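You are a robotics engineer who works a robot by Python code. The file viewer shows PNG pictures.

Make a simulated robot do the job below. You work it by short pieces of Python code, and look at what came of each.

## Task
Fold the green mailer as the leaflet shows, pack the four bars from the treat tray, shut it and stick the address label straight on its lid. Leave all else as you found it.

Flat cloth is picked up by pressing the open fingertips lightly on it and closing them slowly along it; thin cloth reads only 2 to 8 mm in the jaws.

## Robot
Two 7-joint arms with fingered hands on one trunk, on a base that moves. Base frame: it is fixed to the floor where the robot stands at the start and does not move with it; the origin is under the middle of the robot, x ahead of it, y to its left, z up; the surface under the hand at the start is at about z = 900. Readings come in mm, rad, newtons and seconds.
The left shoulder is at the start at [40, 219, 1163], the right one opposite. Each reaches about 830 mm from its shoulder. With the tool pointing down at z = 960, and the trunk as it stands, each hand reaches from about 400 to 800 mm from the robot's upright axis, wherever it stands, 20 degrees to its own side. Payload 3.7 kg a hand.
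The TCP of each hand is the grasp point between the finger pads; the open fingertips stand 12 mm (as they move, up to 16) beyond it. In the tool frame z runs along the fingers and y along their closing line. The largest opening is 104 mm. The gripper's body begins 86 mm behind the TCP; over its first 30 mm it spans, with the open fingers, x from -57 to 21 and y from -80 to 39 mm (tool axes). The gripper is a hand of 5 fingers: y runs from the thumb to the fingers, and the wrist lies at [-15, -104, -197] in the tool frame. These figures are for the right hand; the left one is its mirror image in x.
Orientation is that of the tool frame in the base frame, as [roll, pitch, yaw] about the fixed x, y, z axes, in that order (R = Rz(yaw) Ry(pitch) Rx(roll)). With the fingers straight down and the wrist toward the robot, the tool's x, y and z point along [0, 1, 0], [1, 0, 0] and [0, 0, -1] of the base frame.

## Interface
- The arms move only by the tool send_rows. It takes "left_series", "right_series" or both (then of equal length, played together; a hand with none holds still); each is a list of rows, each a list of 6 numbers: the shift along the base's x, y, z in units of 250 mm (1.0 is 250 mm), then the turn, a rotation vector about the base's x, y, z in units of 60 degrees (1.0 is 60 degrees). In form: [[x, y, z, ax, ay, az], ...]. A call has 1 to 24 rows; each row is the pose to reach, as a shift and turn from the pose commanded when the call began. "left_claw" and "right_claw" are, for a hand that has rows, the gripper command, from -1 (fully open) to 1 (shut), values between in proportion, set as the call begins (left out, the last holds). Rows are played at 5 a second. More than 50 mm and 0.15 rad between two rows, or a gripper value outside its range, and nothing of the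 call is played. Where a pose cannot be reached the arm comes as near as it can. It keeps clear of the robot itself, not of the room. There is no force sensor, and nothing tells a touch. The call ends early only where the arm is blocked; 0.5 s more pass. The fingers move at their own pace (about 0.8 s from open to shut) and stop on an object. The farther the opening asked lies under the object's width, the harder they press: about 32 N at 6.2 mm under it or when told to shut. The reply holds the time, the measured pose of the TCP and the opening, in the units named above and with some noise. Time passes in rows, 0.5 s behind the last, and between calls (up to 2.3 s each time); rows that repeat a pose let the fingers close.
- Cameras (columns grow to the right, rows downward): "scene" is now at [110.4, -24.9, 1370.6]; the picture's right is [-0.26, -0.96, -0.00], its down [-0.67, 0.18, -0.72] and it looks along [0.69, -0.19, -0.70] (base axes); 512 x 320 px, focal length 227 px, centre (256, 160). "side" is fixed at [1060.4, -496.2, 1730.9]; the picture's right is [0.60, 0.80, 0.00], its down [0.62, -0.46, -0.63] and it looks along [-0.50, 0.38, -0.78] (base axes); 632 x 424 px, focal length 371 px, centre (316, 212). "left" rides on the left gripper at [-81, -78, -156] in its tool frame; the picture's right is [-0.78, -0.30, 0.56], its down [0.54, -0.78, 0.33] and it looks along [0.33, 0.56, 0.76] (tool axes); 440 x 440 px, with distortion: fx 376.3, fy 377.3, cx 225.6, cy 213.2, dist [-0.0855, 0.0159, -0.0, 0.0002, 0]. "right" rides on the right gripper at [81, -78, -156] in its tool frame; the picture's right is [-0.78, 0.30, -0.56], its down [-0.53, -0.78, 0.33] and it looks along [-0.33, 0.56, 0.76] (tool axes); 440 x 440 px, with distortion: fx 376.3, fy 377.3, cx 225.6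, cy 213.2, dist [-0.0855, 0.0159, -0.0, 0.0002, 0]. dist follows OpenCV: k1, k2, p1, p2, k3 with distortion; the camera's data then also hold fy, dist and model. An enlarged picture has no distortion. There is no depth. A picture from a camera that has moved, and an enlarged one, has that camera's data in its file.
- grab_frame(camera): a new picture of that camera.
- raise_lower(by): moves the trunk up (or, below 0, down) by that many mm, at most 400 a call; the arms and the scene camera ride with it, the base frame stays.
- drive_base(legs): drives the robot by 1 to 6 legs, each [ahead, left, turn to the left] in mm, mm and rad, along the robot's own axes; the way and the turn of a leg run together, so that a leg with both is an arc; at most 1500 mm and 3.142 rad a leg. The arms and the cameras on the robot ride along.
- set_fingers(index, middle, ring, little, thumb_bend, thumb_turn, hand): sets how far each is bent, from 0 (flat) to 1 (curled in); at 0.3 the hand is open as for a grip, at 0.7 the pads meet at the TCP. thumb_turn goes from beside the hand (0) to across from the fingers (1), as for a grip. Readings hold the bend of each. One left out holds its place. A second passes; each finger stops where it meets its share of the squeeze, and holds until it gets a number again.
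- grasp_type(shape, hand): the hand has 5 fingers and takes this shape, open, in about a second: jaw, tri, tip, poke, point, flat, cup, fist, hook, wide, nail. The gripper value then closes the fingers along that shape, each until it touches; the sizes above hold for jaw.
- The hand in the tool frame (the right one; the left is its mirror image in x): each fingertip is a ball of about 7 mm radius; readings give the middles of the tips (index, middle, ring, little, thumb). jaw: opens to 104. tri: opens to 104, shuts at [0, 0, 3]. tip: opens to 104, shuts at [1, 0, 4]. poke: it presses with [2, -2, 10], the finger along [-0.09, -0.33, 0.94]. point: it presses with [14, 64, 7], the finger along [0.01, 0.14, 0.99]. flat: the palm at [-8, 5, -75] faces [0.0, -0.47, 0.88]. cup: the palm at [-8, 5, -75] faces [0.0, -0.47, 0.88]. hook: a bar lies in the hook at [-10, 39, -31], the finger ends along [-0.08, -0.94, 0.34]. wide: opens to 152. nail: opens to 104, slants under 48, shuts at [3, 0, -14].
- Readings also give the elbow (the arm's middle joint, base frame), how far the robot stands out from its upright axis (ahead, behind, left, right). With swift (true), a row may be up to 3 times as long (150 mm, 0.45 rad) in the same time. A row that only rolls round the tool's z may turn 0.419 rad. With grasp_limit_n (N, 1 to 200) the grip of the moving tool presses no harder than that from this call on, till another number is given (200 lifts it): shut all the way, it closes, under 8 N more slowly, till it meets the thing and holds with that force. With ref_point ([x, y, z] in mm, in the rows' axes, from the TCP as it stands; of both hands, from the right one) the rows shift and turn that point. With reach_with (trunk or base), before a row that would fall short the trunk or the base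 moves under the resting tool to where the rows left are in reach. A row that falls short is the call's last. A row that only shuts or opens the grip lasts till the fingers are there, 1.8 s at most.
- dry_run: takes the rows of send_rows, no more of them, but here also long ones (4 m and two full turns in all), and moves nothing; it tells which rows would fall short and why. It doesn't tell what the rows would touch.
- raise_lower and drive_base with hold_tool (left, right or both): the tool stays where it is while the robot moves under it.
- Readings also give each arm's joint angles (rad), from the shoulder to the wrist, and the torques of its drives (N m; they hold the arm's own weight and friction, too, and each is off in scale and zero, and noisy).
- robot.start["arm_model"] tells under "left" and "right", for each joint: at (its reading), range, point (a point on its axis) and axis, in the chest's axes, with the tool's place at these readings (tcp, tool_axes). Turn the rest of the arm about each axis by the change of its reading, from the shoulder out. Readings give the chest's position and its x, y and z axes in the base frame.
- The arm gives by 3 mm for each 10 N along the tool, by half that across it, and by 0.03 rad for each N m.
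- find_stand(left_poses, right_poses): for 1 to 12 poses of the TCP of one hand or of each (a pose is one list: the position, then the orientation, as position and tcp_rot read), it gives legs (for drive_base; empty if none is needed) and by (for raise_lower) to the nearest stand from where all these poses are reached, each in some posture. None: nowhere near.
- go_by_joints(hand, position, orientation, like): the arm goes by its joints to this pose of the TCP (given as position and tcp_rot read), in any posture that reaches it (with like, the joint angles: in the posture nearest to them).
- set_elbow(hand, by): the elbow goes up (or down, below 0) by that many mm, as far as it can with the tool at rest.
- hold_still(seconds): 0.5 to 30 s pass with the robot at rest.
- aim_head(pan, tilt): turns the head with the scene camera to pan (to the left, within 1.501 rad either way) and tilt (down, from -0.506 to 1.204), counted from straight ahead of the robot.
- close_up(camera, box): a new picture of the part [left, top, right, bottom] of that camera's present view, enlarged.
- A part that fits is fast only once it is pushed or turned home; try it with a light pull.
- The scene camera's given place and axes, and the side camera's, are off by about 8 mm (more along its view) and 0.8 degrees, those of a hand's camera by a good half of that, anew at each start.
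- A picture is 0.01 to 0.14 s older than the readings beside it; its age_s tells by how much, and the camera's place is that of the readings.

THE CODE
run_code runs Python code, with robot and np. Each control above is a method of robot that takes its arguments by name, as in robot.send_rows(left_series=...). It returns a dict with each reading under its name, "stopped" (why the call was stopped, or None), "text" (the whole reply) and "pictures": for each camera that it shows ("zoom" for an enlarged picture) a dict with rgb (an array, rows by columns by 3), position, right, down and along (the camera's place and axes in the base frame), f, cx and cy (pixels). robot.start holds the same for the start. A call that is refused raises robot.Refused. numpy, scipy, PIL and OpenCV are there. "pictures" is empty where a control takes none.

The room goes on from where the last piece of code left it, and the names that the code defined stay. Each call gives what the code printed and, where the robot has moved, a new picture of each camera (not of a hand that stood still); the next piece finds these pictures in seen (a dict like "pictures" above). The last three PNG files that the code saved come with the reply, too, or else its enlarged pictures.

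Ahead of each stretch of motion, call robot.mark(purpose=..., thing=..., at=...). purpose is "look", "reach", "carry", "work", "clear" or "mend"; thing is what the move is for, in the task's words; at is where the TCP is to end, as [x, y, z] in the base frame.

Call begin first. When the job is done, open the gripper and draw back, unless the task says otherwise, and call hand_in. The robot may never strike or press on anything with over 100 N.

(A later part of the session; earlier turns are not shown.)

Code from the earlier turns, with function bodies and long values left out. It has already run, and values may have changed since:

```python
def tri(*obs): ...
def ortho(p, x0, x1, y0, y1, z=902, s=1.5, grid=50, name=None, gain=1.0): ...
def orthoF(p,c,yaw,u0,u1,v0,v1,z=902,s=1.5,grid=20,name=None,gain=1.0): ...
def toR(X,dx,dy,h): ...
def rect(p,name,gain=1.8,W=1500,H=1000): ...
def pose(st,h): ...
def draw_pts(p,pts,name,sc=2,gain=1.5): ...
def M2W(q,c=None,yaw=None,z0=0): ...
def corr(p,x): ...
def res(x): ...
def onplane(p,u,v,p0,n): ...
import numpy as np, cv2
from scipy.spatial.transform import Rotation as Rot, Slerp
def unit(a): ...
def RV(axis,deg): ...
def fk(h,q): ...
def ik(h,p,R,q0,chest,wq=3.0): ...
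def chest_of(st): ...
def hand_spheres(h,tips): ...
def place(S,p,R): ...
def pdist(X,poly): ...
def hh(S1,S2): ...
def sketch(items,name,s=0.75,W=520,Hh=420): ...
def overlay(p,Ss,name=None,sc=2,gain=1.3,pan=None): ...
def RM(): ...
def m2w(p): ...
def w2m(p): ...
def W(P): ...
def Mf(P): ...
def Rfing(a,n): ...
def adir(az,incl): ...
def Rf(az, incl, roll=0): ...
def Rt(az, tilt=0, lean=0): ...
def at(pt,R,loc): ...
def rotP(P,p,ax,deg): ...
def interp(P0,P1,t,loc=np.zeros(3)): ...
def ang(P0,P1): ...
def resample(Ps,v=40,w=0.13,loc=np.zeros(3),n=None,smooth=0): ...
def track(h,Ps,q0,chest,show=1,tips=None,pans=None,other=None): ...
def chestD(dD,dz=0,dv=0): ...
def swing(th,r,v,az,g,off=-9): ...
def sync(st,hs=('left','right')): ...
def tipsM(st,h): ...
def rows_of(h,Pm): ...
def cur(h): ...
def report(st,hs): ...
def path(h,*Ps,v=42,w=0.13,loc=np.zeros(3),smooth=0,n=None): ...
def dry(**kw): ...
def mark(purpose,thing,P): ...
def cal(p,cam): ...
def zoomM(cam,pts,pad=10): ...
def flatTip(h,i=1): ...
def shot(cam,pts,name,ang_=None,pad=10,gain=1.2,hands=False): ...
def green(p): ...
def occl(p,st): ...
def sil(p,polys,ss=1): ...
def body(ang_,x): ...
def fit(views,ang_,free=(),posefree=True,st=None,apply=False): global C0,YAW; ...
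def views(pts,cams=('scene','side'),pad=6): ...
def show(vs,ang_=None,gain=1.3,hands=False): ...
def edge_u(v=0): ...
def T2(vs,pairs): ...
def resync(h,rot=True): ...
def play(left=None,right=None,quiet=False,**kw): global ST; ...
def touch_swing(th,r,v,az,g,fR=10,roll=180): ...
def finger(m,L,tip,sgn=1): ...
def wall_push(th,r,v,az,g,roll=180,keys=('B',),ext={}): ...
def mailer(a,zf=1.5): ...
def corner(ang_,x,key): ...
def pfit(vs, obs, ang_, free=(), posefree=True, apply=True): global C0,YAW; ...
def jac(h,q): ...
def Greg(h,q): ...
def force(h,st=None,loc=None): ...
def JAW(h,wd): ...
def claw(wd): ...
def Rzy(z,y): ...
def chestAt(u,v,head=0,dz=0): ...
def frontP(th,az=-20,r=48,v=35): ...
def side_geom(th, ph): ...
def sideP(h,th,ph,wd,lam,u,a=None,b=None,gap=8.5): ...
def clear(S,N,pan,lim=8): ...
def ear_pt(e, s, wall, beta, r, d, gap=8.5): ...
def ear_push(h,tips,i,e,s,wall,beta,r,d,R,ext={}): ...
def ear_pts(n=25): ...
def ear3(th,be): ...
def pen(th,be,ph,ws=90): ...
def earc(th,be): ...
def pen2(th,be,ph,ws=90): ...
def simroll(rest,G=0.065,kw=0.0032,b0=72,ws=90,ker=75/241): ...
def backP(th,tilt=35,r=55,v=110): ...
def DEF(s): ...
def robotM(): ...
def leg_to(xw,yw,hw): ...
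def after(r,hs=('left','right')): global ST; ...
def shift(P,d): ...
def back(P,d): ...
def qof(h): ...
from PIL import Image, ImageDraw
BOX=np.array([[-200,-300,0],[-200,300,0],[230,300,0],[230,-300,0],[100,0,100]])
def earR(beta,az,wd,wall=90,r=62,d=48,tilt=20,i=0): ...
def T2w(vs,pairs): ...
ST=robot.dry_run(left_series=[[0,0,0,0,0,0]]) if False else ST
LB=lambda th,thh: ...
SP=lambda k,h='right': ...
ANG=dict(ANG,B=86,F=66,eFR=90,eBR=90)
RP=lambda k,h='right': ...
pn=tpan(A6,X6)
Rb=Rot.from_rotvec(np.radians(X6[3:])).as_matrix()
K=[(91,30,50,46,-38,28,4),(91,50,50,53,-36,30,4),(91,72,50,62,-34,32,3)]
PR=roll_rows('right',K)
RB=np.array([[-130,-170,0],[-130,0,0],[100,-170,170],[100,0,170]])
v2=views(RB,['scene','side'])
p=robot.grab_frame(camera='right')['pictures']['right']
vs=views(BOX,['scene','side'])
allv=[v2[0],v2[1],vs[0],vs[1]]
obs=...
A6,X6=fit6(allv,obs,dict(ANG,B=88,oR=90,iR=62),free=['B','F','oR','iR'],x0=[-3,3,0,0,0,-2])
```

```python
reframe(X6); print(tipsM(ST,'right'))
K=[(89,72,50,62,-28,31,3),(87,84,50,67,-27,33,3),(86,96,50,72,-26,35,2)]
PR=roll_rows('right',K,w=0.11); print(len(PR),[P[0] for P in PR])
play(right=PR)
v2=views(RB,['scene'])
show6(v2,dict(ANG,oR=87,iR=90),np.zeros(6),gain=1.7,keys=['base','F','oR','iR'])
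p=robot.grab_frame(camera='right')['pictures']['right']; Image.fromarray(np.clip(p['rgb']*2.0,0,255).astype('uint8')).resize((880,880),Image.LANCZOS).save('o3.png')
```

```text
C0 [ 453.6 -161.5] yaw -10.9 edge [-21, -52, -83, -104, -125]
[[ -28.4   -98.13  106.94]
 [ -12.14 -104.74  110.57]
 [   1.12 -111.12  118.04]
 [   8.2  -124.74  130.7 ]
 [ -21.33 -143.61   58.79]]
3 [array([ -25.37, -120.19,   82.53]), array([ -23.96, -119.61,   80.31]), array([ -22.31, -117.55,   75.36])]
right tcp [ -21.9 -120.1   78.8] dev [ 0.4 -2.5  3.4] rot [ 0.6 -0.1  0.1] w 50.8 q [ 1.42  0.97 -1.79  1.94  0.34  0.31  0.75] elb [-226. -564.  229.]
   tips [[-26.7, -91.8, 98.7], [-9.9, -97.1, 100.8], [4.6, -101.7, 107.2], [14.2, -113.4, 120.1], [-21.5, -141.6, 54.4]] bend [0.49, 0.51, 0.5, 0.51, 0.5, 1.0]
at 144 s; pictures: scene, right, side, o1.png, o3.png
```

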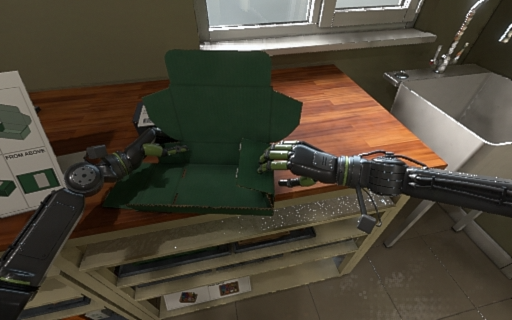

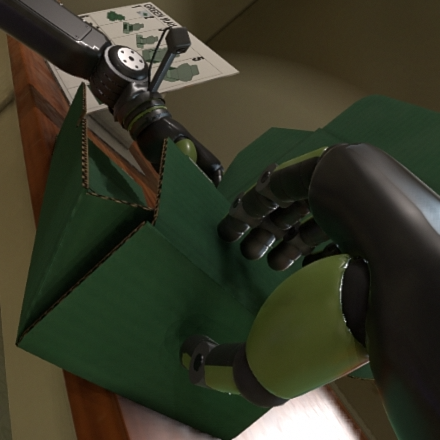

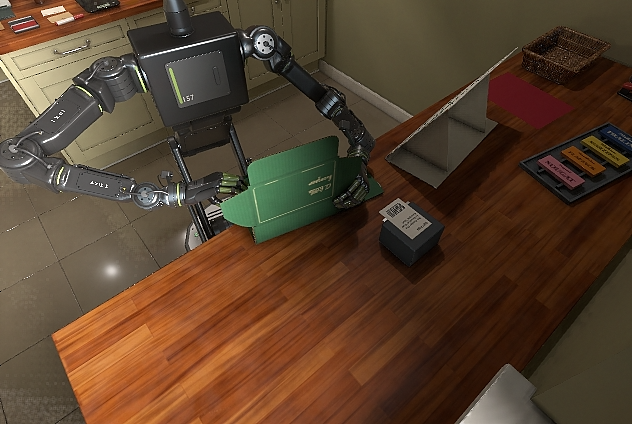

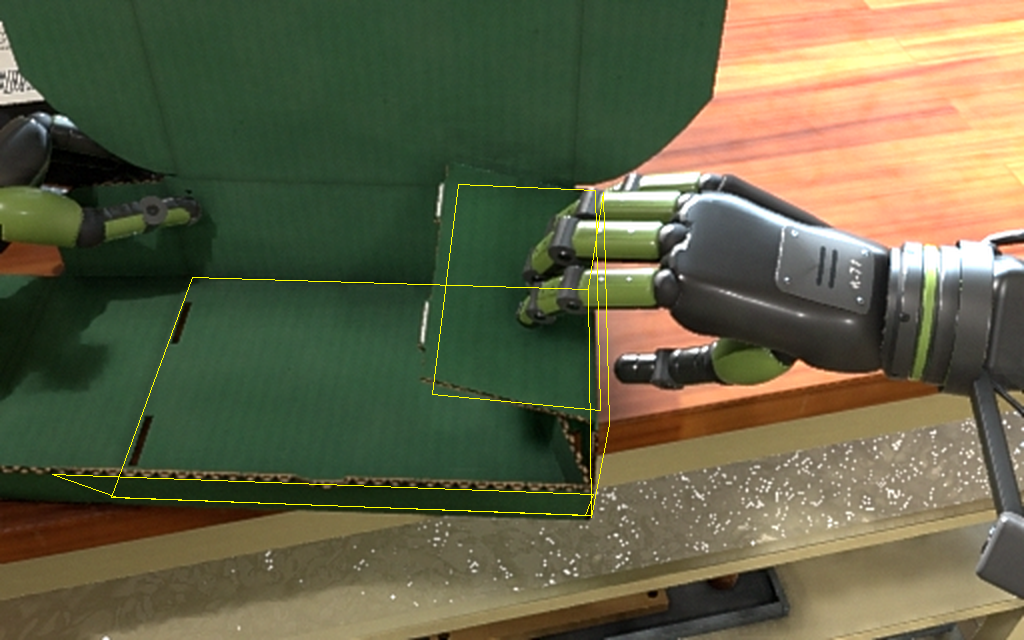

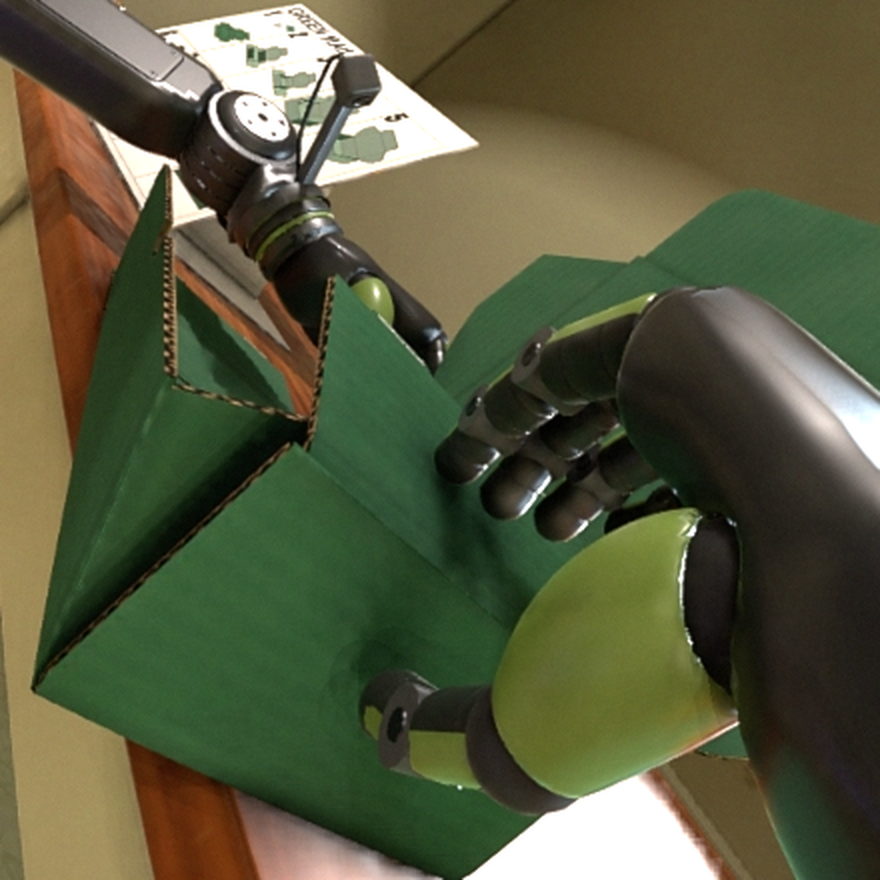

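```python
AJ=dict(ANG,B=86,F=66,oR=89,iR=80,eFR=104)
tl=np.array(ST['right_fingertips']); print(tl)
Rc=cur('right'); I0=tipsM(ST,'right')[0]; print(I0)
def handAt(I,y,z,T): 
    y=unit(np.array(y,float)); z=np.array(z,float); z=unit(z-y*(z@y)); return at(I,Rzy(z,y),T[0])
def chk2(h,T,P,ang,lim=8):
    S,N=hand_spheres(h,T); return clear(place(S,*P),N,mailer(ang),lim)
T=JAW('right',50); To=T.copy(); To[4]=[0,-78,-9]; Tp=T.copy(); Tp[4]=[0,-42,4]
I=I0+[0,0,-1]
PT=handAt(I,[0.9,0.1,0.44],[0.33,0.36,-0.86],T)
P0=at(I,Rc[1],T[0])
SW=resample([P0,PT],w=0.135,loc=T[0])
for P in SW: print(P[0]+P[1]@To[4],chk2('right',To,P,AJ,9))
print('pushed',PT[0]+PT[1]@Tp[4],chk2('right',Tp,PT,dict(AJ,F=88,eFR=90),9))
margins('right',SW,qof('right'),chest_of(ST)); dry(right=SW)
```

```text
[[  6.3  34.1   4. ]
 [-11.3  31.8   4.3]
 [-27.5  33.    1.4]
 [-42.   33.8 -12.2]
 [  0.4 -32.5   2.1]]
[-26.71 -91.84  98.74]
[ -39.2  -180.61   32.26] ['iR:idxT -2']
[ -52.41 -177.77   32.33] ['iR:idxT -2']
[ -65.22 -173.59   33.26] ['iR:idxT -2']
[ -77.44 -168.12   35.04] ['sR:ringT 9', 'iR:idxT -2']
[ -88.89 -161.44   37.64] ['sR:ringT 6', 'iR:idxT -2']
[ -99.41 -153.66   41.03] ['sR:ringT 4', 'iR:midT -2']
[-108.82 -144.89   45.14] ['oR:ringT 7', 'sR:ringT 2', 'iR:midT -2']
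[-117.   -135.26   49.93] ['F:th 7', 'eFR:th 7', 'oR:ringT 6', 'sR:ringT 0', 'iR:midT -3']
[-123.81 -124.92   55.31] ['F:th 1', 'eFR:th 2', 'oR:ringT 4', 'sR:ringT -1', 'iR:midT -3']
[-129.17 -114.01   61.21] ['F:th 4', 'eFR:th 6', 'oR:ringT 3', 'sR:ringT -1', 'iR:midT -4']
pushed [ -92.11 -105.64   65.89] ['F:thT 1', 'oR:ringT 3', 'sR:ringT -1', 'iR:midT -4']
right 0.49(j4) 0.41(j4) 0.34(j4) 0.27(j4) 0.21(j4) 0.16(j4) 0.12(j4) 0.09(j4) 0.08(j4) 0.08(j4)
every row is in reach
right fingertips at the last pose, as now bent (base frame): [[411.0, -248.0, 1001.0], [410.0, -264.0, 995.0], [411.0, -281.0, 993.0], [407.0, -298.0, 1000.0], [351.0, -249.0, 970.0]]
at 144 s; pictures: scene, side
```

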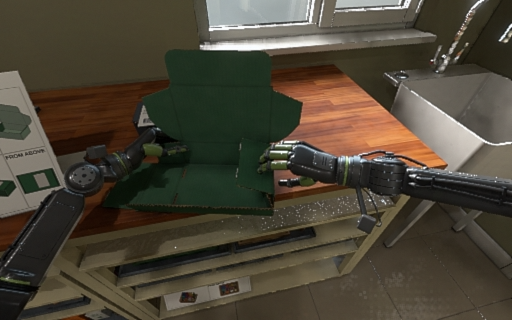

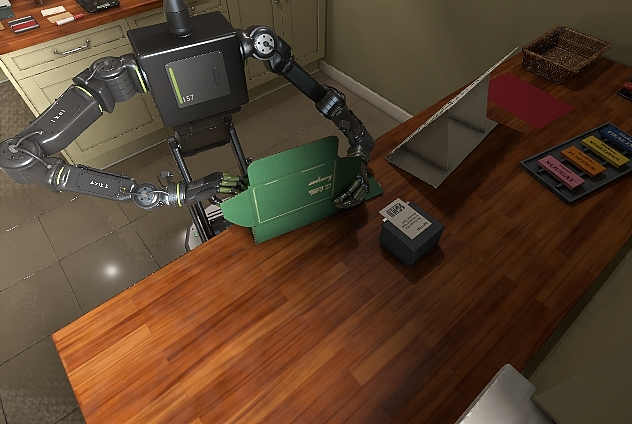

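```python
PT=handAt(I,[0.9,0.11,0.43],[0.36,0.29,-0.89],T)
SW=resample([P0,PT],w=0.14,loc=T[0])
mark('mend','front wall of the green mailer',PT)
ST=robot.set_fingers(thumb_bend=0.08,hand='right'); Tn=np.array(ST['right_fingertips']); print(Tn,ST['right_bend'])
for P in SW: print(P[0]+P[1]@Tn[4],chk2('right',Tn,P,AJ,8))
margins('right',SW,qof('right'),chest_of(ST))
```

```text
[[  6.3  34.1   4. ]
 [-11.3  31.8   4.3]
 [-27.5  33.    1.4]
 [-42.   33.8 -12.2]
 [ -6.1 -74.   -6.2]] [0.49, 0.51, 0.5, 0.51, 0.0, 1.0]
[ -33.71 -178.19   34.6 ] ['iR:idxT 2']
[ -48.14 -175.99   34.87] ['iR:idxT 2']
[ -62.16 -172.06   36.09] ['iR:idxT 2']
[ -75.48 -166.49   38.24] ['iR:idxT 2']
[ -87.88 -159.39   41.27] ['sR:ringT 7', 'iR:midT 2']
[ -99.1  -150.88   45.13] ['sR:ringT 5', 'iR:midT 1']
[-108.94 -141.12   49.75] ['sR:ringT 4', 'iR:midT 1']
[-117.21 -130.31   55.04] ['F:th 1', 'eFR:th 2', 'oR:ringT 8', 'sR:ringT 3', 'iR:midT 0']
[-123.75 -118.64   60.9 ] ['F:th 1', 'eFR:th 2', 'oR:ringT 7', 'sR:ringT 3', 'iR:midT -0']
right 0.48(j4) 0.38(j4) 0.30(j4) 0.22(j4) 0.16(j4) 0.11(j4) 0.08(j4) 0.08(j4) 0.09(j4)
at 145 s; pictures: scene, right, side
```

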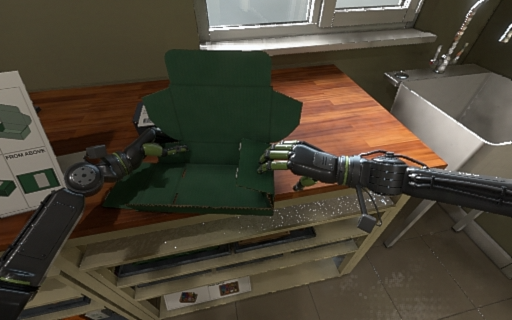

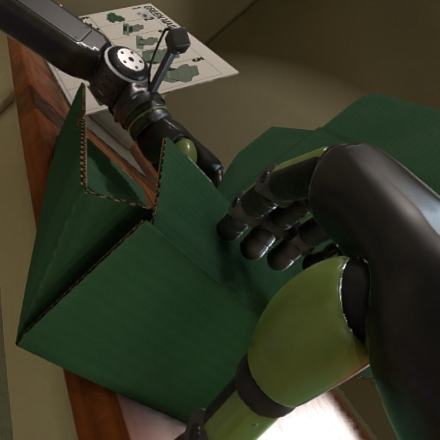

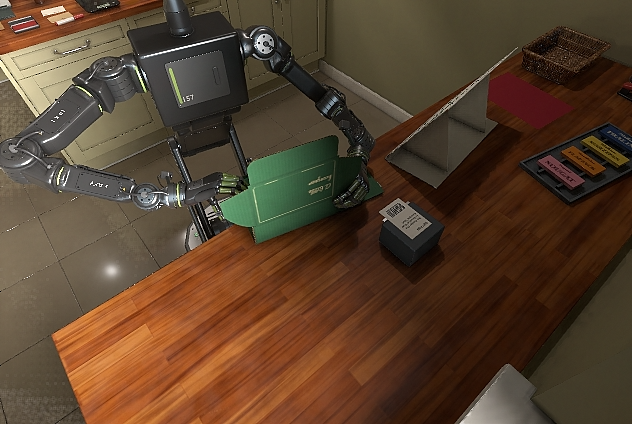

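```python
PM=handAt(I,[0.88,0.36,0.29],[0.16,0.33,-0.93],T); PT=handAt(I,[0.91,0.02,0.42],[0.38,0.29,-0.88],T)
SW=resample([P0,PM,PT],w=0.14,loc=T[0],smooth=1)
for P in SW: print(P[0]+P[1]@Tn[4],chk2('right',Tn,P,AJ,8))
print('pushed',PT[0]+PT[1]@Tp[4],chk2('right',Tp,PT,dict(AJ,F=88,eFR=90),9))
margins('right',SW,qof('right'),chest_of(ST))
play(right=SW)
v2=views(RB,['scene'])
show6(v2,AJ,np.zeros(6),gain=1.7,keys=['base','F','oR','iR'])
p=robot.grab_frame(camera='right')['pictures']['right']; Image.fromarray(np.clip(p['rgb']*1.6,0,255).astype('uint8')).resize((880,880),Image.LANCZOS).save('o3.png')
```

```text
[ -33.35 -179.57   36.49] ['iR:idxT 2']
[ -47.45 -179.     38.87] ['iR:idxT 2']
[ -61.16 -176.95   42.4 ] ['iR:idxT 2']
[ -74.24 -173.45   47.01] ['iR:midT 1']
[ -86.46 -168.56   52.61] ['sR:ringT 6', 'iR:midT 1']
[ -97.6  -162.37   59.12] ['sR:ringT 4', 'iR:midT 0']
[-107.46 -155.     66.4 ] ['sR:ringT 3', 'iR:midT -0']
[-115.87 -146.57   74.33] ['oR:ringT 7', 'sR:ringT 2', 'iR:midT -0']
[-121.34 -134.83   71.48] ['oR:ringT 6', 'sR:ringT 2', 'iR:midT -0']
[-124.61 -122.23   66.36] ['F:th 2', 'eFR:th 4', 'oR:ringT 6', 'sR:ringT 2', 'iR:midT -0']
[-126.07 -109.21   61.42] ['F:th 3', 'eFR:th 7', 'oR:ringT 6', 'sR:ringT 2', 'iR:midT -1']
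pushed [-93.83 -99.78  67.5 ] ['F:thT 3', 'oR:ringT 4', 'sR:ringT 0', 'iR:midT -3']
right 0.49(j4) 0.41(j4) 0.34(j4) 0.27(j4) 0.22(j4) 0.19(j4) 0.17(j4) 0.17(j4) 0.13(j4) 0.10(j4) 0.10(j4)
right tcp [ -57.3 -100.5   89.5] dev [-0.  -0.4  0.9] rot [ 0.1 -0.1 -0.3] w 90.8 q [ 1.18  0.53 -1.43  2.43  0.18 -1.7   1.69] elb [-161. -453.  159.]
   tips [[-29.4, -92.3, 100.0], [-25.2, -109.6, 96.2], [-23.1, -126.0, 95.1], [-25.9, -143.8, 103.5], [-126.1, -109.2, 62.2]] bend [0.52, 0.51, 0.5, 0.51, 0.0, 1.0]
at 147 s; pictures: scene, right, side, o1.png, o3.png
```

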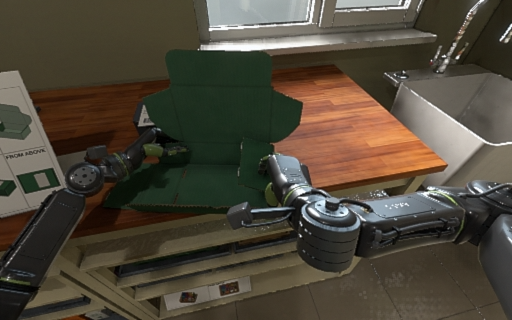

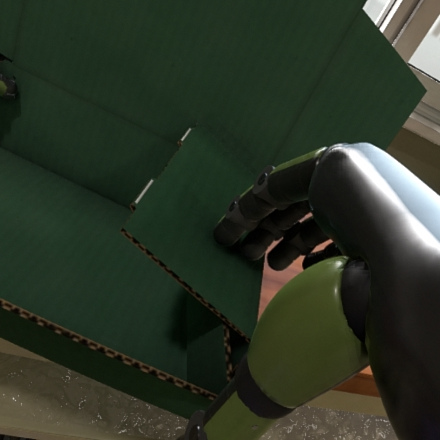

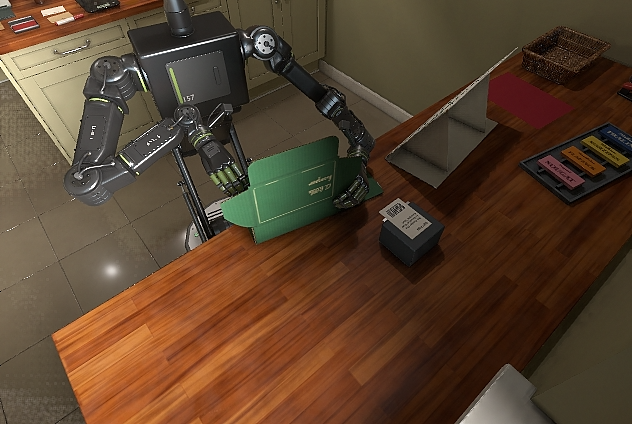

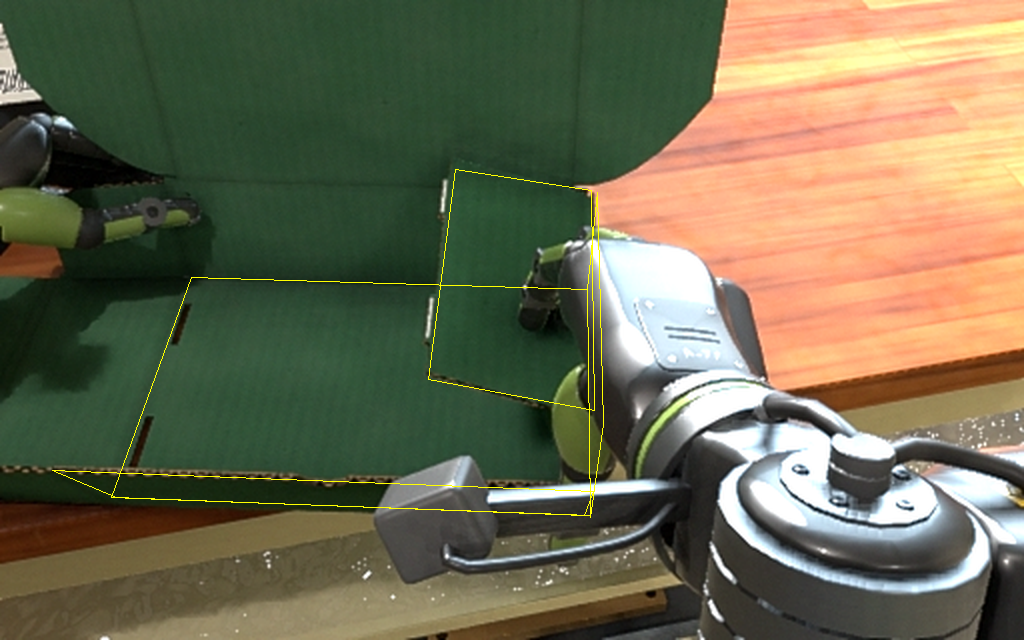

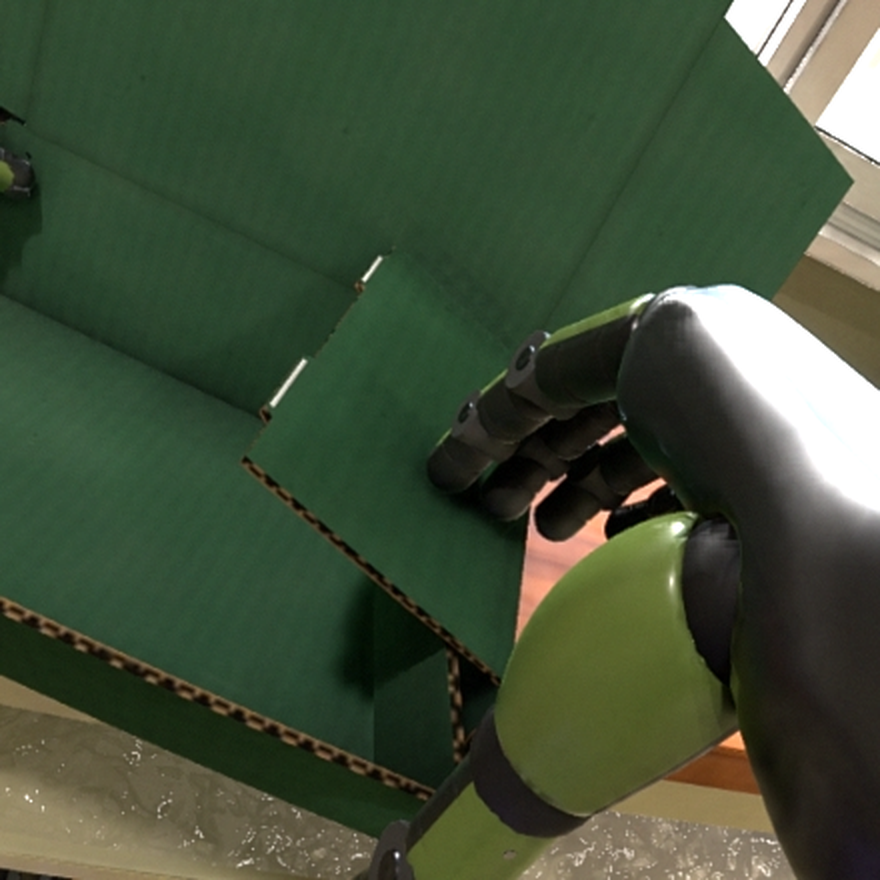

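```python
ST=robot.set_fingers(thumb_bend=0.45,hand='right'); report(ST,['right'])
v2=views(RB,['scene'])
show6(v2,dict(AJ,F=88),np.zeros(6),gain=1.7,keys=['base','F','oR','iR'])
p=robot.grab_frame(camera='right')['pictures']['right']; Image.fromarray(np.clip(p['rgb']*1.6,0,255).astype('uint8')).resize((880,880),Image.LANCZOS).save('o3.png')
```

```text
right tcp [-56.2 -99.2  88.3] dev [ 1.1  0.9 -0.3] rot [-0.1 -0.   0. ] w 46.1 q [ 1.18  0.53 -1.43  2.42  0.18 -1.7   1.69] elb [-161. -453.  159.]
   tips [[-26.3, -90.6, 99.2], [-24.1, -108.1, 95.0], [-21.9, -124.4, 93.9], [-24.5, -142.2, 102.4], [-82.4, -97.7, 76.7]] bend [0.51, 0.51, 0.5, 0.51, 0.5, 1.0]
at 149 s; pictures: scene, right, side, o1.png, o3.png
```

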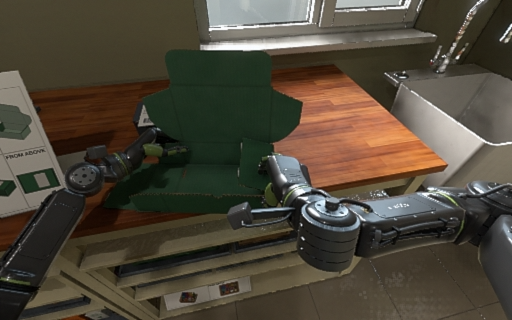

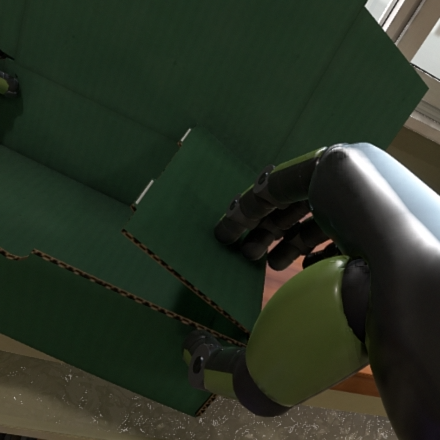

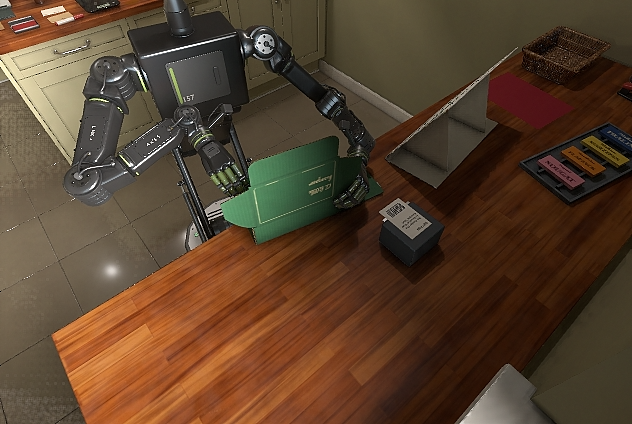

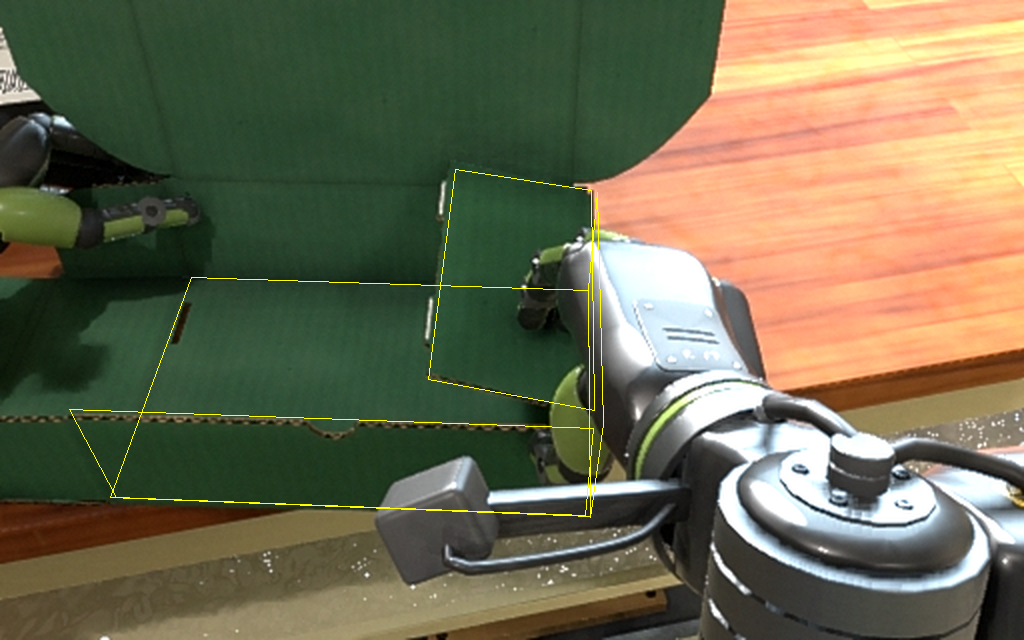

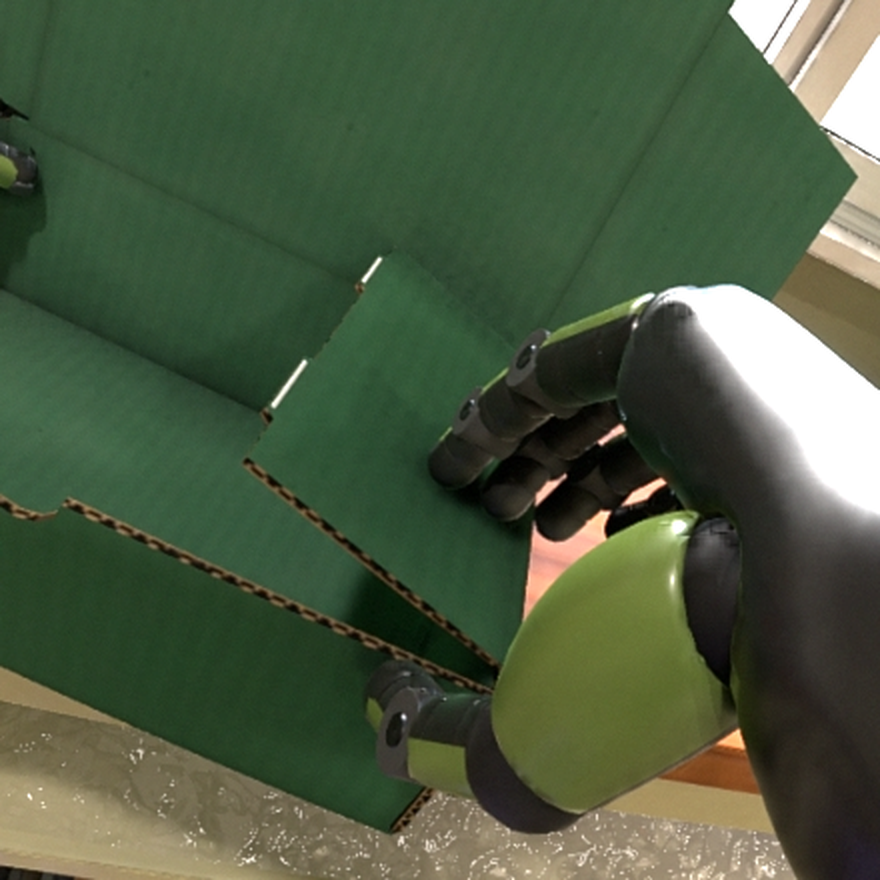

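```python
R0=cur('right'); R1=shift(rotP(R0,[0,-120.5,82],[1,0,0],-29),[0,0,-2])
PR=path('right',R1,n=4); margins('right',PR,qof('right'),chest_of(ST))
Tn=np.array(ST['right_fingertips']); print(R1[0]+Tn@R1[1].T, chk2('right',Tn,R1,dict(AJ,F=90,iR=108,eFR=90),6))
mark('work','right inner panel of the green mailer',R1)
play(right=PR)
v2=views(RB,['scene'])
show6(v2,dict(AJ,F=88,iR=108),np.zeros(6),gain=1.7,keys=['base','F','oR','iR'])
p=robot.grab_frame(camera='right')['pictures']['right']; Image.fromarray(np.clip(p['rgb']*1.6,0,255).astype('uint8')).resize((880,880),Image.LANCZOS).save('o3.png')
```

```text
right 0.12(j4) 0.16(j4) 0.14(j6) 0.13(j6)
[[ -27.37  -86.71   81.28]
 [ -25.14 -104.04   86.05]
 [ -22.95 -118.85   92.99]
 [ -25.6  -130.3   109.04]
 [ -83.46 -103.8    64.98]] ['F:thT -5', 'oR:ringT 6', 'sR:ringT 1', 'iR:midT -2']
right tcp [-57.2 -97.7  77.2] dev [0.  1.8 1.3] rot [-0.  -0.4 -0.1] w 58.8 q [ 1.36  0.28 -1.55  2.26  0.35 -2.01  1.43] elb [-123. -374.  196.]
   tips [[-27.3, -85.0, 82.8], [-25.2, -102.3, 87.6], [-23.0, -117.1, 94.5], [-25.8, -128.5, 110.6], [-93.5, -107.9, 60.1]] bend [0.5, 0.51, 0.5, 0.51, 0.45, 1.0]
at 150 s; pictures: scene, right, side, o1.png, o3.png
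```

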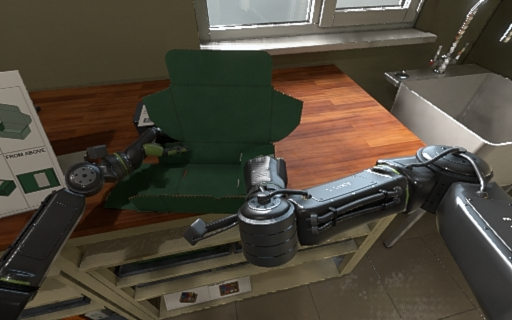

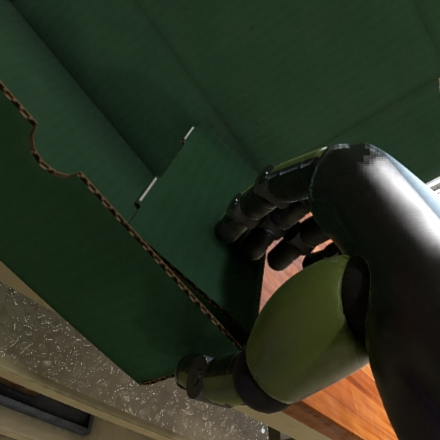

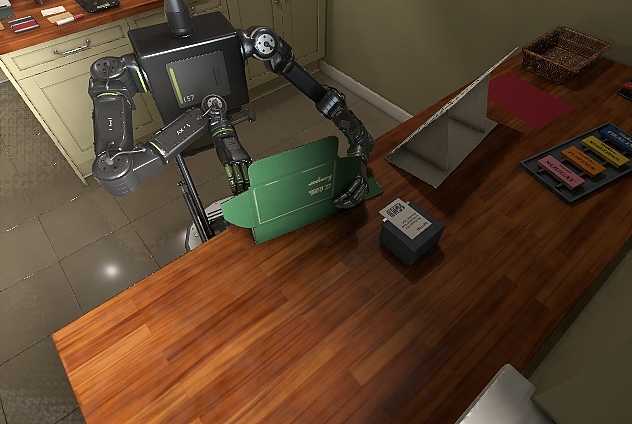

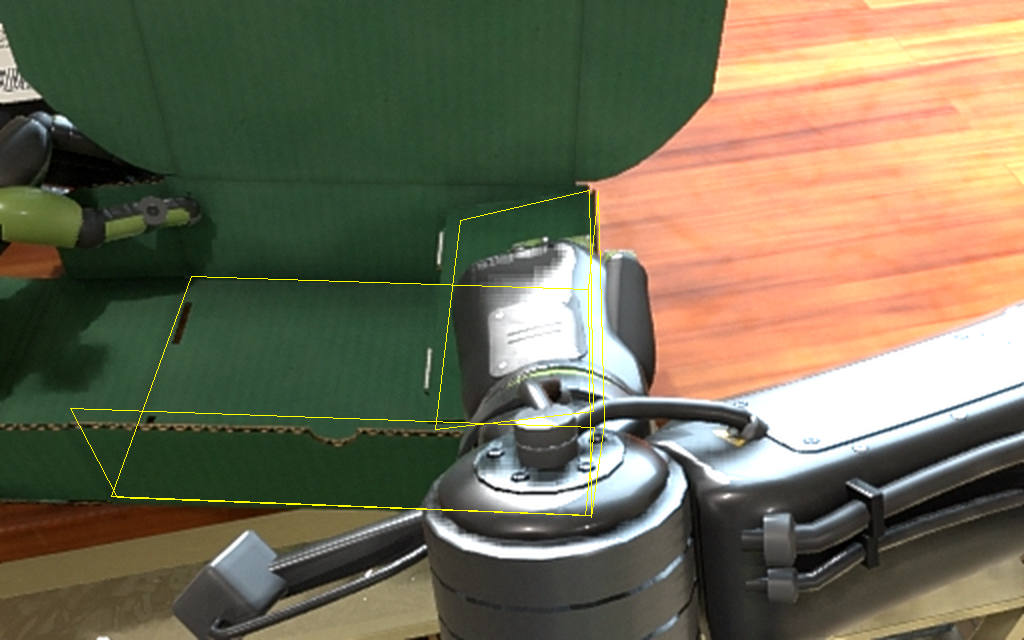

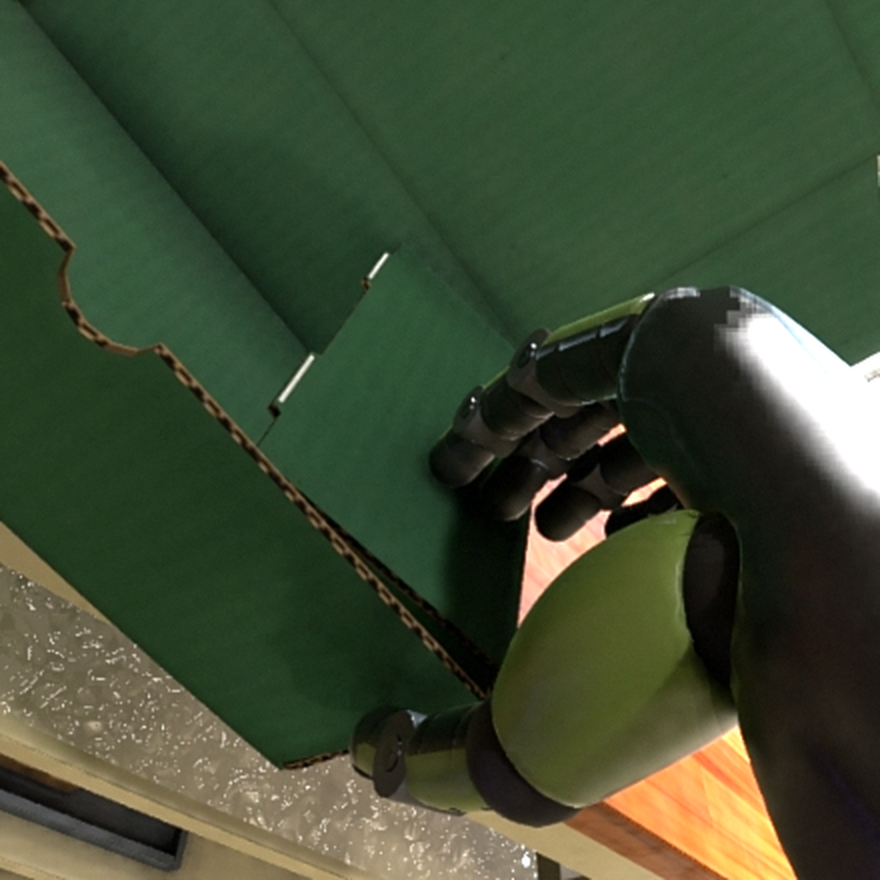

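```python
ST=robot.set_fingers(thumb_bend=0.2,hand='right'); Tn=np.array(ST['right_fingertips']); print(Tn)
R0=cur('right'); Ic=R0[0]+R0[1]@T[0]; print(Ic)
K1=(90,110,50,74,-25,34,1); P1,a,d=rollP('right',*K1); print(P1[0]+P1[1]@T[0],a,d,P1[1])
PMid=handAt(Ic,[0.72,0.6,0.33],[0.15,0.3,-0.94],T)
SW=resample([R0,PMid,P1],w=0.14,loc=T[0],smooth=1)
AK=dict(AJ,F=81,iR=108,eFR=90,oR=90)
for P in SW: print(P[0]+P[1]@Tn[4],chk2('right',Tn,P,AK,8))
margins('right',SW,qof('right'),chest_of(ST)); dry(right=SW)
```

```text
[[  6.8  31.9   4.8]
 [-11.3  31.8   4.3]
 [-27.5  33.    1.4]
 [-42.   33.8 -12.2]
 [ -4.9 -67.2  -1.7]]
[-26.71 -87.8   79.87]
[-25.   -83.32  80.09] 37.0 0.0 [[-0.96 -0.    0.28]
 [ 0.18  0.74  0.64]
 [-0.2   0.67 -0.71]]
[-115.07 -127.68   55.78] ['oR:ringT 3', 'sR:ringT -2', 'iR:midT -3']
[-110.8  -136.26   56.24] ['F:th 8', 'eFR:ringT 7', 'oR:ringT 1', 'sR:ringT -4', 'iR:midT -4']
[-105.56 -144.29   55.97] ['eFR:ringT 6', 'oR:ringT 0', 'sR:ringT -6', 'iR:ringT -6']
[ -99.43 -151.61   54.99] ['eFR:ringT 6', 'oR:ringT 0', 'sR:ringT -6', 'iR:ringT -8']
[ -92.41 -158.11   53.14] ['eFR:ringT 7', 'oR:ringT 2', 'sR:ringT -3', 'iR:ringT -7']
[ -81.78 -162.87   45.78] ['oR:litT 5', 'sR:ringT -0', 'iR:ringT -8']
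[ -70.04 -166.17   39.06] ['oR:litT 7', 'sR:litT 3', 'iR:ringT -5']
[ -57.43 -167.99   33.22] ['sR:litT 5', 'iR:midT -3']
[ -44.19 -168.26   28.36] ['iR:midT -1']
[ -30.55 -166.98   24.59] ['iR:idxT -1']
[ -16.79 -164.15   21.97] ['iR:idxT -0']
right 0.19(j4) 0.16(j4) 0.16(j4) 0.19(j4) 0.25(j4) 0.27(j4) 0.31(j4) 0.37(j4) 0.44(j4) 0.53(j4) 0.60(j3)
every row is in reach
right fingertips at the last pose, as now bent (base frame): [[412.0, -239.0, 981.0], [428.0, -246.0, 985.0], [442.0, -253.0, 992.0], [450.0, -265.0, 1004.0], [406.0, -320.0, 922.0]]
at 151 s; pictures: scene, right, side
```

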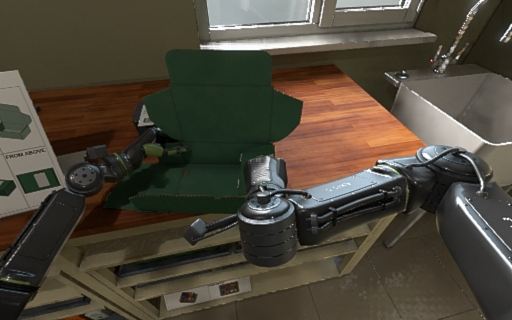

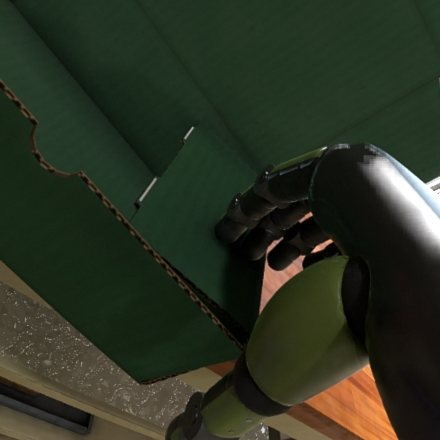

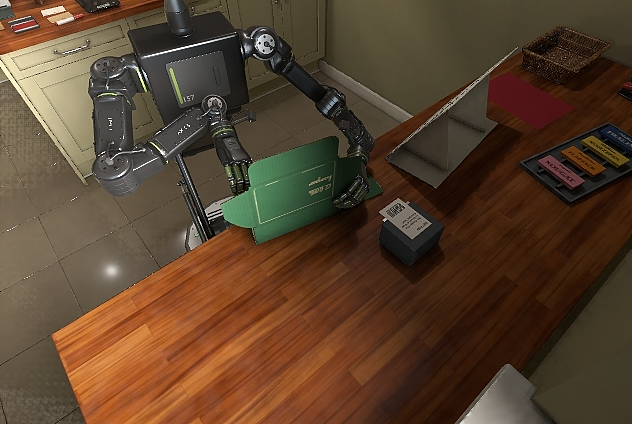

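```python
for nm,way in (('direct',[R0,P1]),('mid',[R0,handAt(Ic,[0.76,0.52,0.42],[0.36,0.25,-0.9],T),P1])):
    SW=resample(way,w=0.14,loc=T[0],smooth=1); print(nm,len(SW))
    for P in SW: print(P[0]+P[1]@Tn[4],chk2('right',Tn,P,AK,8))
```

```text
direct 10
[-112.66 -129.08   51.23] ['oR:ringT 5', 'sR:ringT -0', 'iR:midT -2']
[-105.59 -138.53   47.71] ['F:th 6', 'eFR:th 6', 'oR:ringT 5', 'sR:ringT -1', 'iR:midT -2']
[ -97.21 -146.89   44.1 ] ['F:th 7', 'oR:ringT 5', 'sR:ringT -1', 'iR:midT -2']
[ -87.66 -153.98   40.47] ['oR:ringT 7', 'sR:ringT 0', 'iR:midT -2']
[ -77.12 -159.68   36.89] ['sR:ringT 2', 'iR:midT -2']
[ -65.79 -163.86   33.42] ['sR:ringT 5', 'iR:midT -1']
[ -53.87 -166.44   30.14] ['sR:ringT 8', 'iR:idxT -1']
[ -41.58 -167.36   27.1 ] ['iR:idxT -1']
[ -29.14 -166.59   24.36] ['iR:idxT -0']
[ -16.79 -164.15   21.97] ['iR:idxT -0']
mid 11
[-114.55 -127.3    53.37] ['oR:ringT 3', 'sR:ringT -1', 'iR:midT -3']
[-109.9  -135.31   51.58] ['F:th 7', 'eFR:th 8', 'oR:ringT 2', 'sR:ringT -3', 'iR:midT -4']
[-104.41 -142.63   49.28] ['eFR:ringT 7', 'oR:ringT 1', 'sR:ringT -5', 'iR:ringT -5']
[ -98.13 -149.13   46.47] ['eFR:ringT 7', 'oR:ringT 0', 'sR:ringT -6', 'iR:ringT -7']
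[ -88.66 -155.38   41.64] ['oR:ringT 3', 'sR:ringT -3', 'iR:ringT -6']
[ -78.06 -160.4    37.05] ['oR:ringT 6', 'sR:ringT -0', 'iR:ringT -4']
[ -66.65 -164.07   32.89] ['sR:ringT 3', 'iR:midT -3']
[ -54.62 -166.31   29.25] ['sR:ringT 7', 'iR:midT -2']
[ -42.16 -167.09   26.19] ['iR:idxT -1']
[ -29.48 -166.37   23.75] ['iR:idxT -1']
[ -16.79 -164.15   21.97] ['iR:idxT -0']
at 151 s; pictures: none, as the robot has not moved
```

```python
SW=resample([R0,P1],w=0.14,loc=T[0])
play(right=SW,quiet=True)
play(right=[P1],right_claw=claw(50))
v2=views(RB,['scene'])
show6(v2,dict(AK,iR=110),np.zeros(6),gain=1.7,keys=['base','F','oR','iR','B'])
p=robot.grab_frame(camera='right')['pictures']['right']; Image.fromarray(np.clip(p['rgb']*1.8,0,255).astype('uint8')).resize((880,880),Image.LANCZOS).save('o3.png')
```

```text
right tcp [ -21.3 -110.9   66.5] dev [-0.3  1.3  1.8] rot [0.2 0.3 0.1] w 55.8 q [ 1.37  0.93 -1.72  1.91  0.04  0.3   1.04] elb [-218. -554.  219.]
   tips [[-25.8, -82.2, 83.1], [-9.2, -86.6, 87.0], [5.6, -90.6, 93.1], [15.9, -101.4, 106.3], [-20.2, -137.9, 38.4]] bend [0.51, 0.51, 0.5, 0.51, 0.46, 0.99]
at 154 s; pictures: scene, right, side, o1.png, o3.png
```

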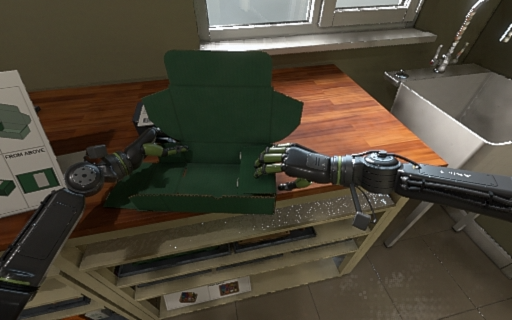

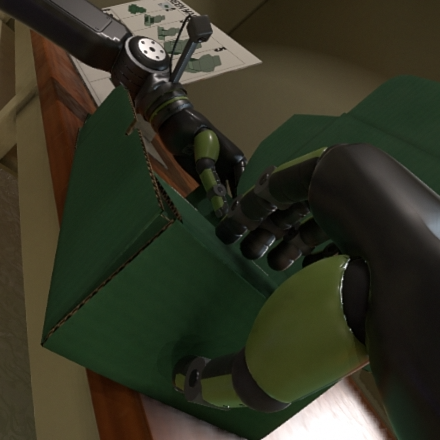

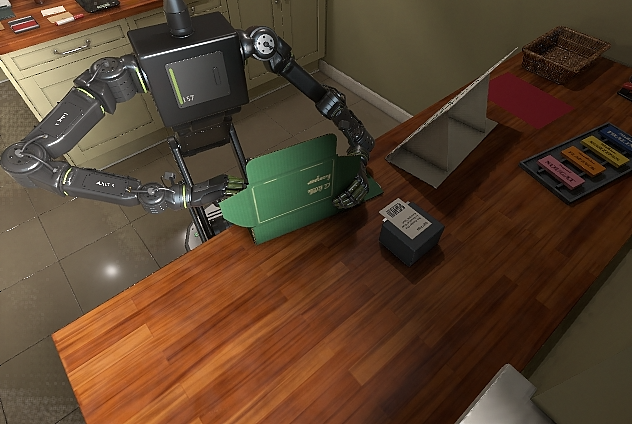

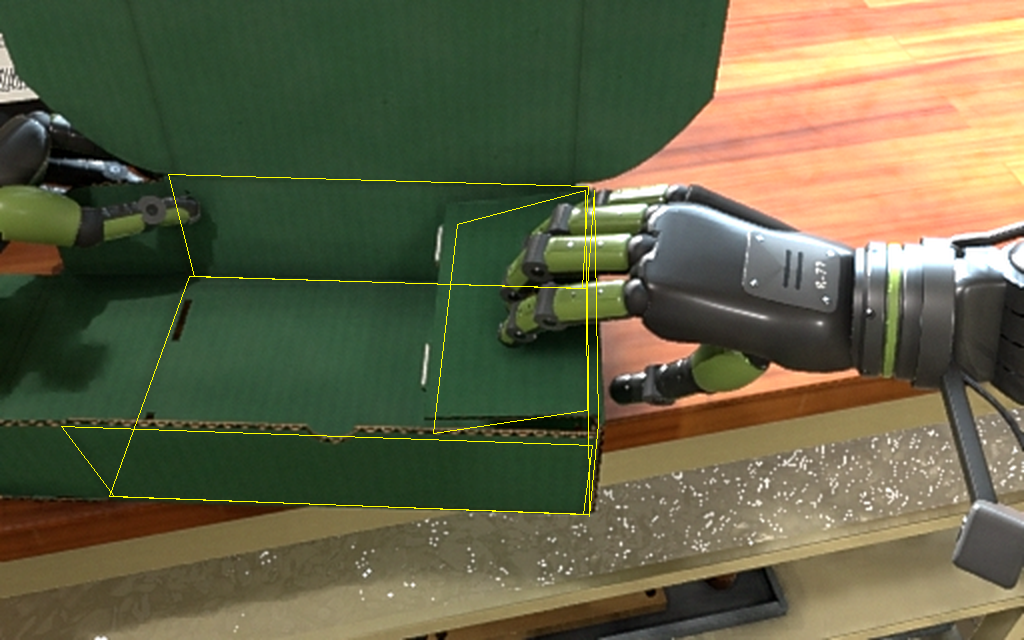

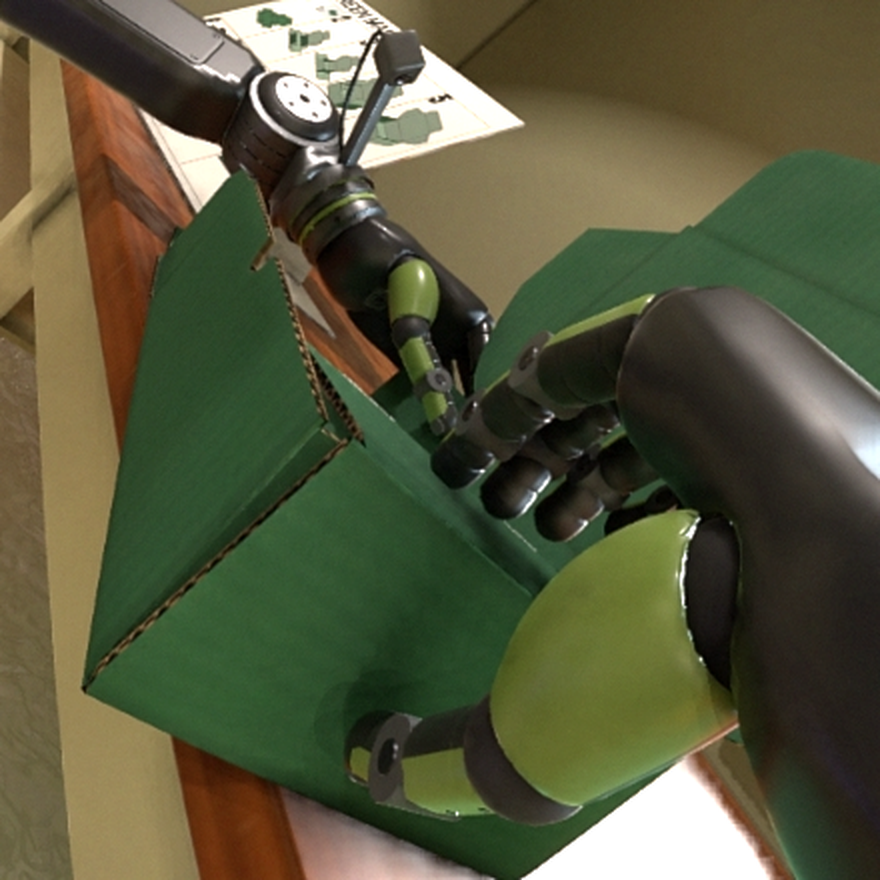

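```python
off=[0,-2.5,0]
KK=[(90,134,36,80,-25,37,0),(90,158,20,86,-25,37,0),(90,180,8,88,-25,37,0)]
PP=[]
for k in KK:
    P,a,d=rollP('right',*k); P=shift(P,off); PP.append(P); print(k,P[0],a,d,P[1][:,1],chk('right',k[2],shift(P,[0,2.5,0]),dict(AK,oR=k[0],iR=k[1]),5))
margins('right',PP,qof('right'),chest_of(ST))
play(right=path('right',PP[0],w=0.12),right_claw=claw(36),quiet=True)
play(right=path('right',PP[1],w=0.12),right_claw=claw(20))
v2=views(RB,['scene'])
show6(v2,dict(AK,iR=158),[0,-3,0,0,0,0],gain=1.9,keys=['base','F','oR','iR','B'])
p=robot.grab_frame(camera='right')['pictures']['right']; Image.fromarray(np.clip(p['rgb']*1.8,0,255).astype('uint8')).resize((880,880),Image.LANCZOS).save('o3.png')
```

```text
(90, 134, 36, 80, -25, 37, 0) [ -20.2  -113.14   59.42] 42.0 0.0 [-0.    0.91  0.41] ['eFR:thT 3', 'oR:thT -0', 'iR:idxT 0']
(90, 158, 20, 86, -25, 37, 0) [ -19.41 -115.01   55.53] 49.0 -1.8 [0.   1.   0.04] ['eFR:thT 1', 'oR:thT -2', 'iR:idxT -0']
(90, 180, 8, 88, -25, 37, 0) [ -19.17 -122.21   47.4 ] 42.0 -0.5 [-0.    1.    0.05] ['eFR:thT 2', 'eBR:ringT 4', 'oR:thT -1', 'iR:idxT -0']
right 0.39(j3) 0.13(j3) 0.19(j3)
right tcp [ -18.3 -114.5   57.8] dev [1.1 0.5 2.3] rot [ 0.2 -0.1  0.1] w 26.6 q [ 2.2   0.35 -2.52  1.76 -0.04  0.43  1.72] elb [-171. -407.  427.]
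   tips [[-24.3, -96.1, 54.5], [-6.8, -96.3, 55.8], [9.1, -96.9, 60.6], [22.8, -97.9, 73.2], [-17.9, -135.9, 53.7]] bend [0.62, 0.62, 0.63, 0.65, 0.59, 1.0]
at 157 s; pictures: scene, right, side, o1.png, o3.png
```

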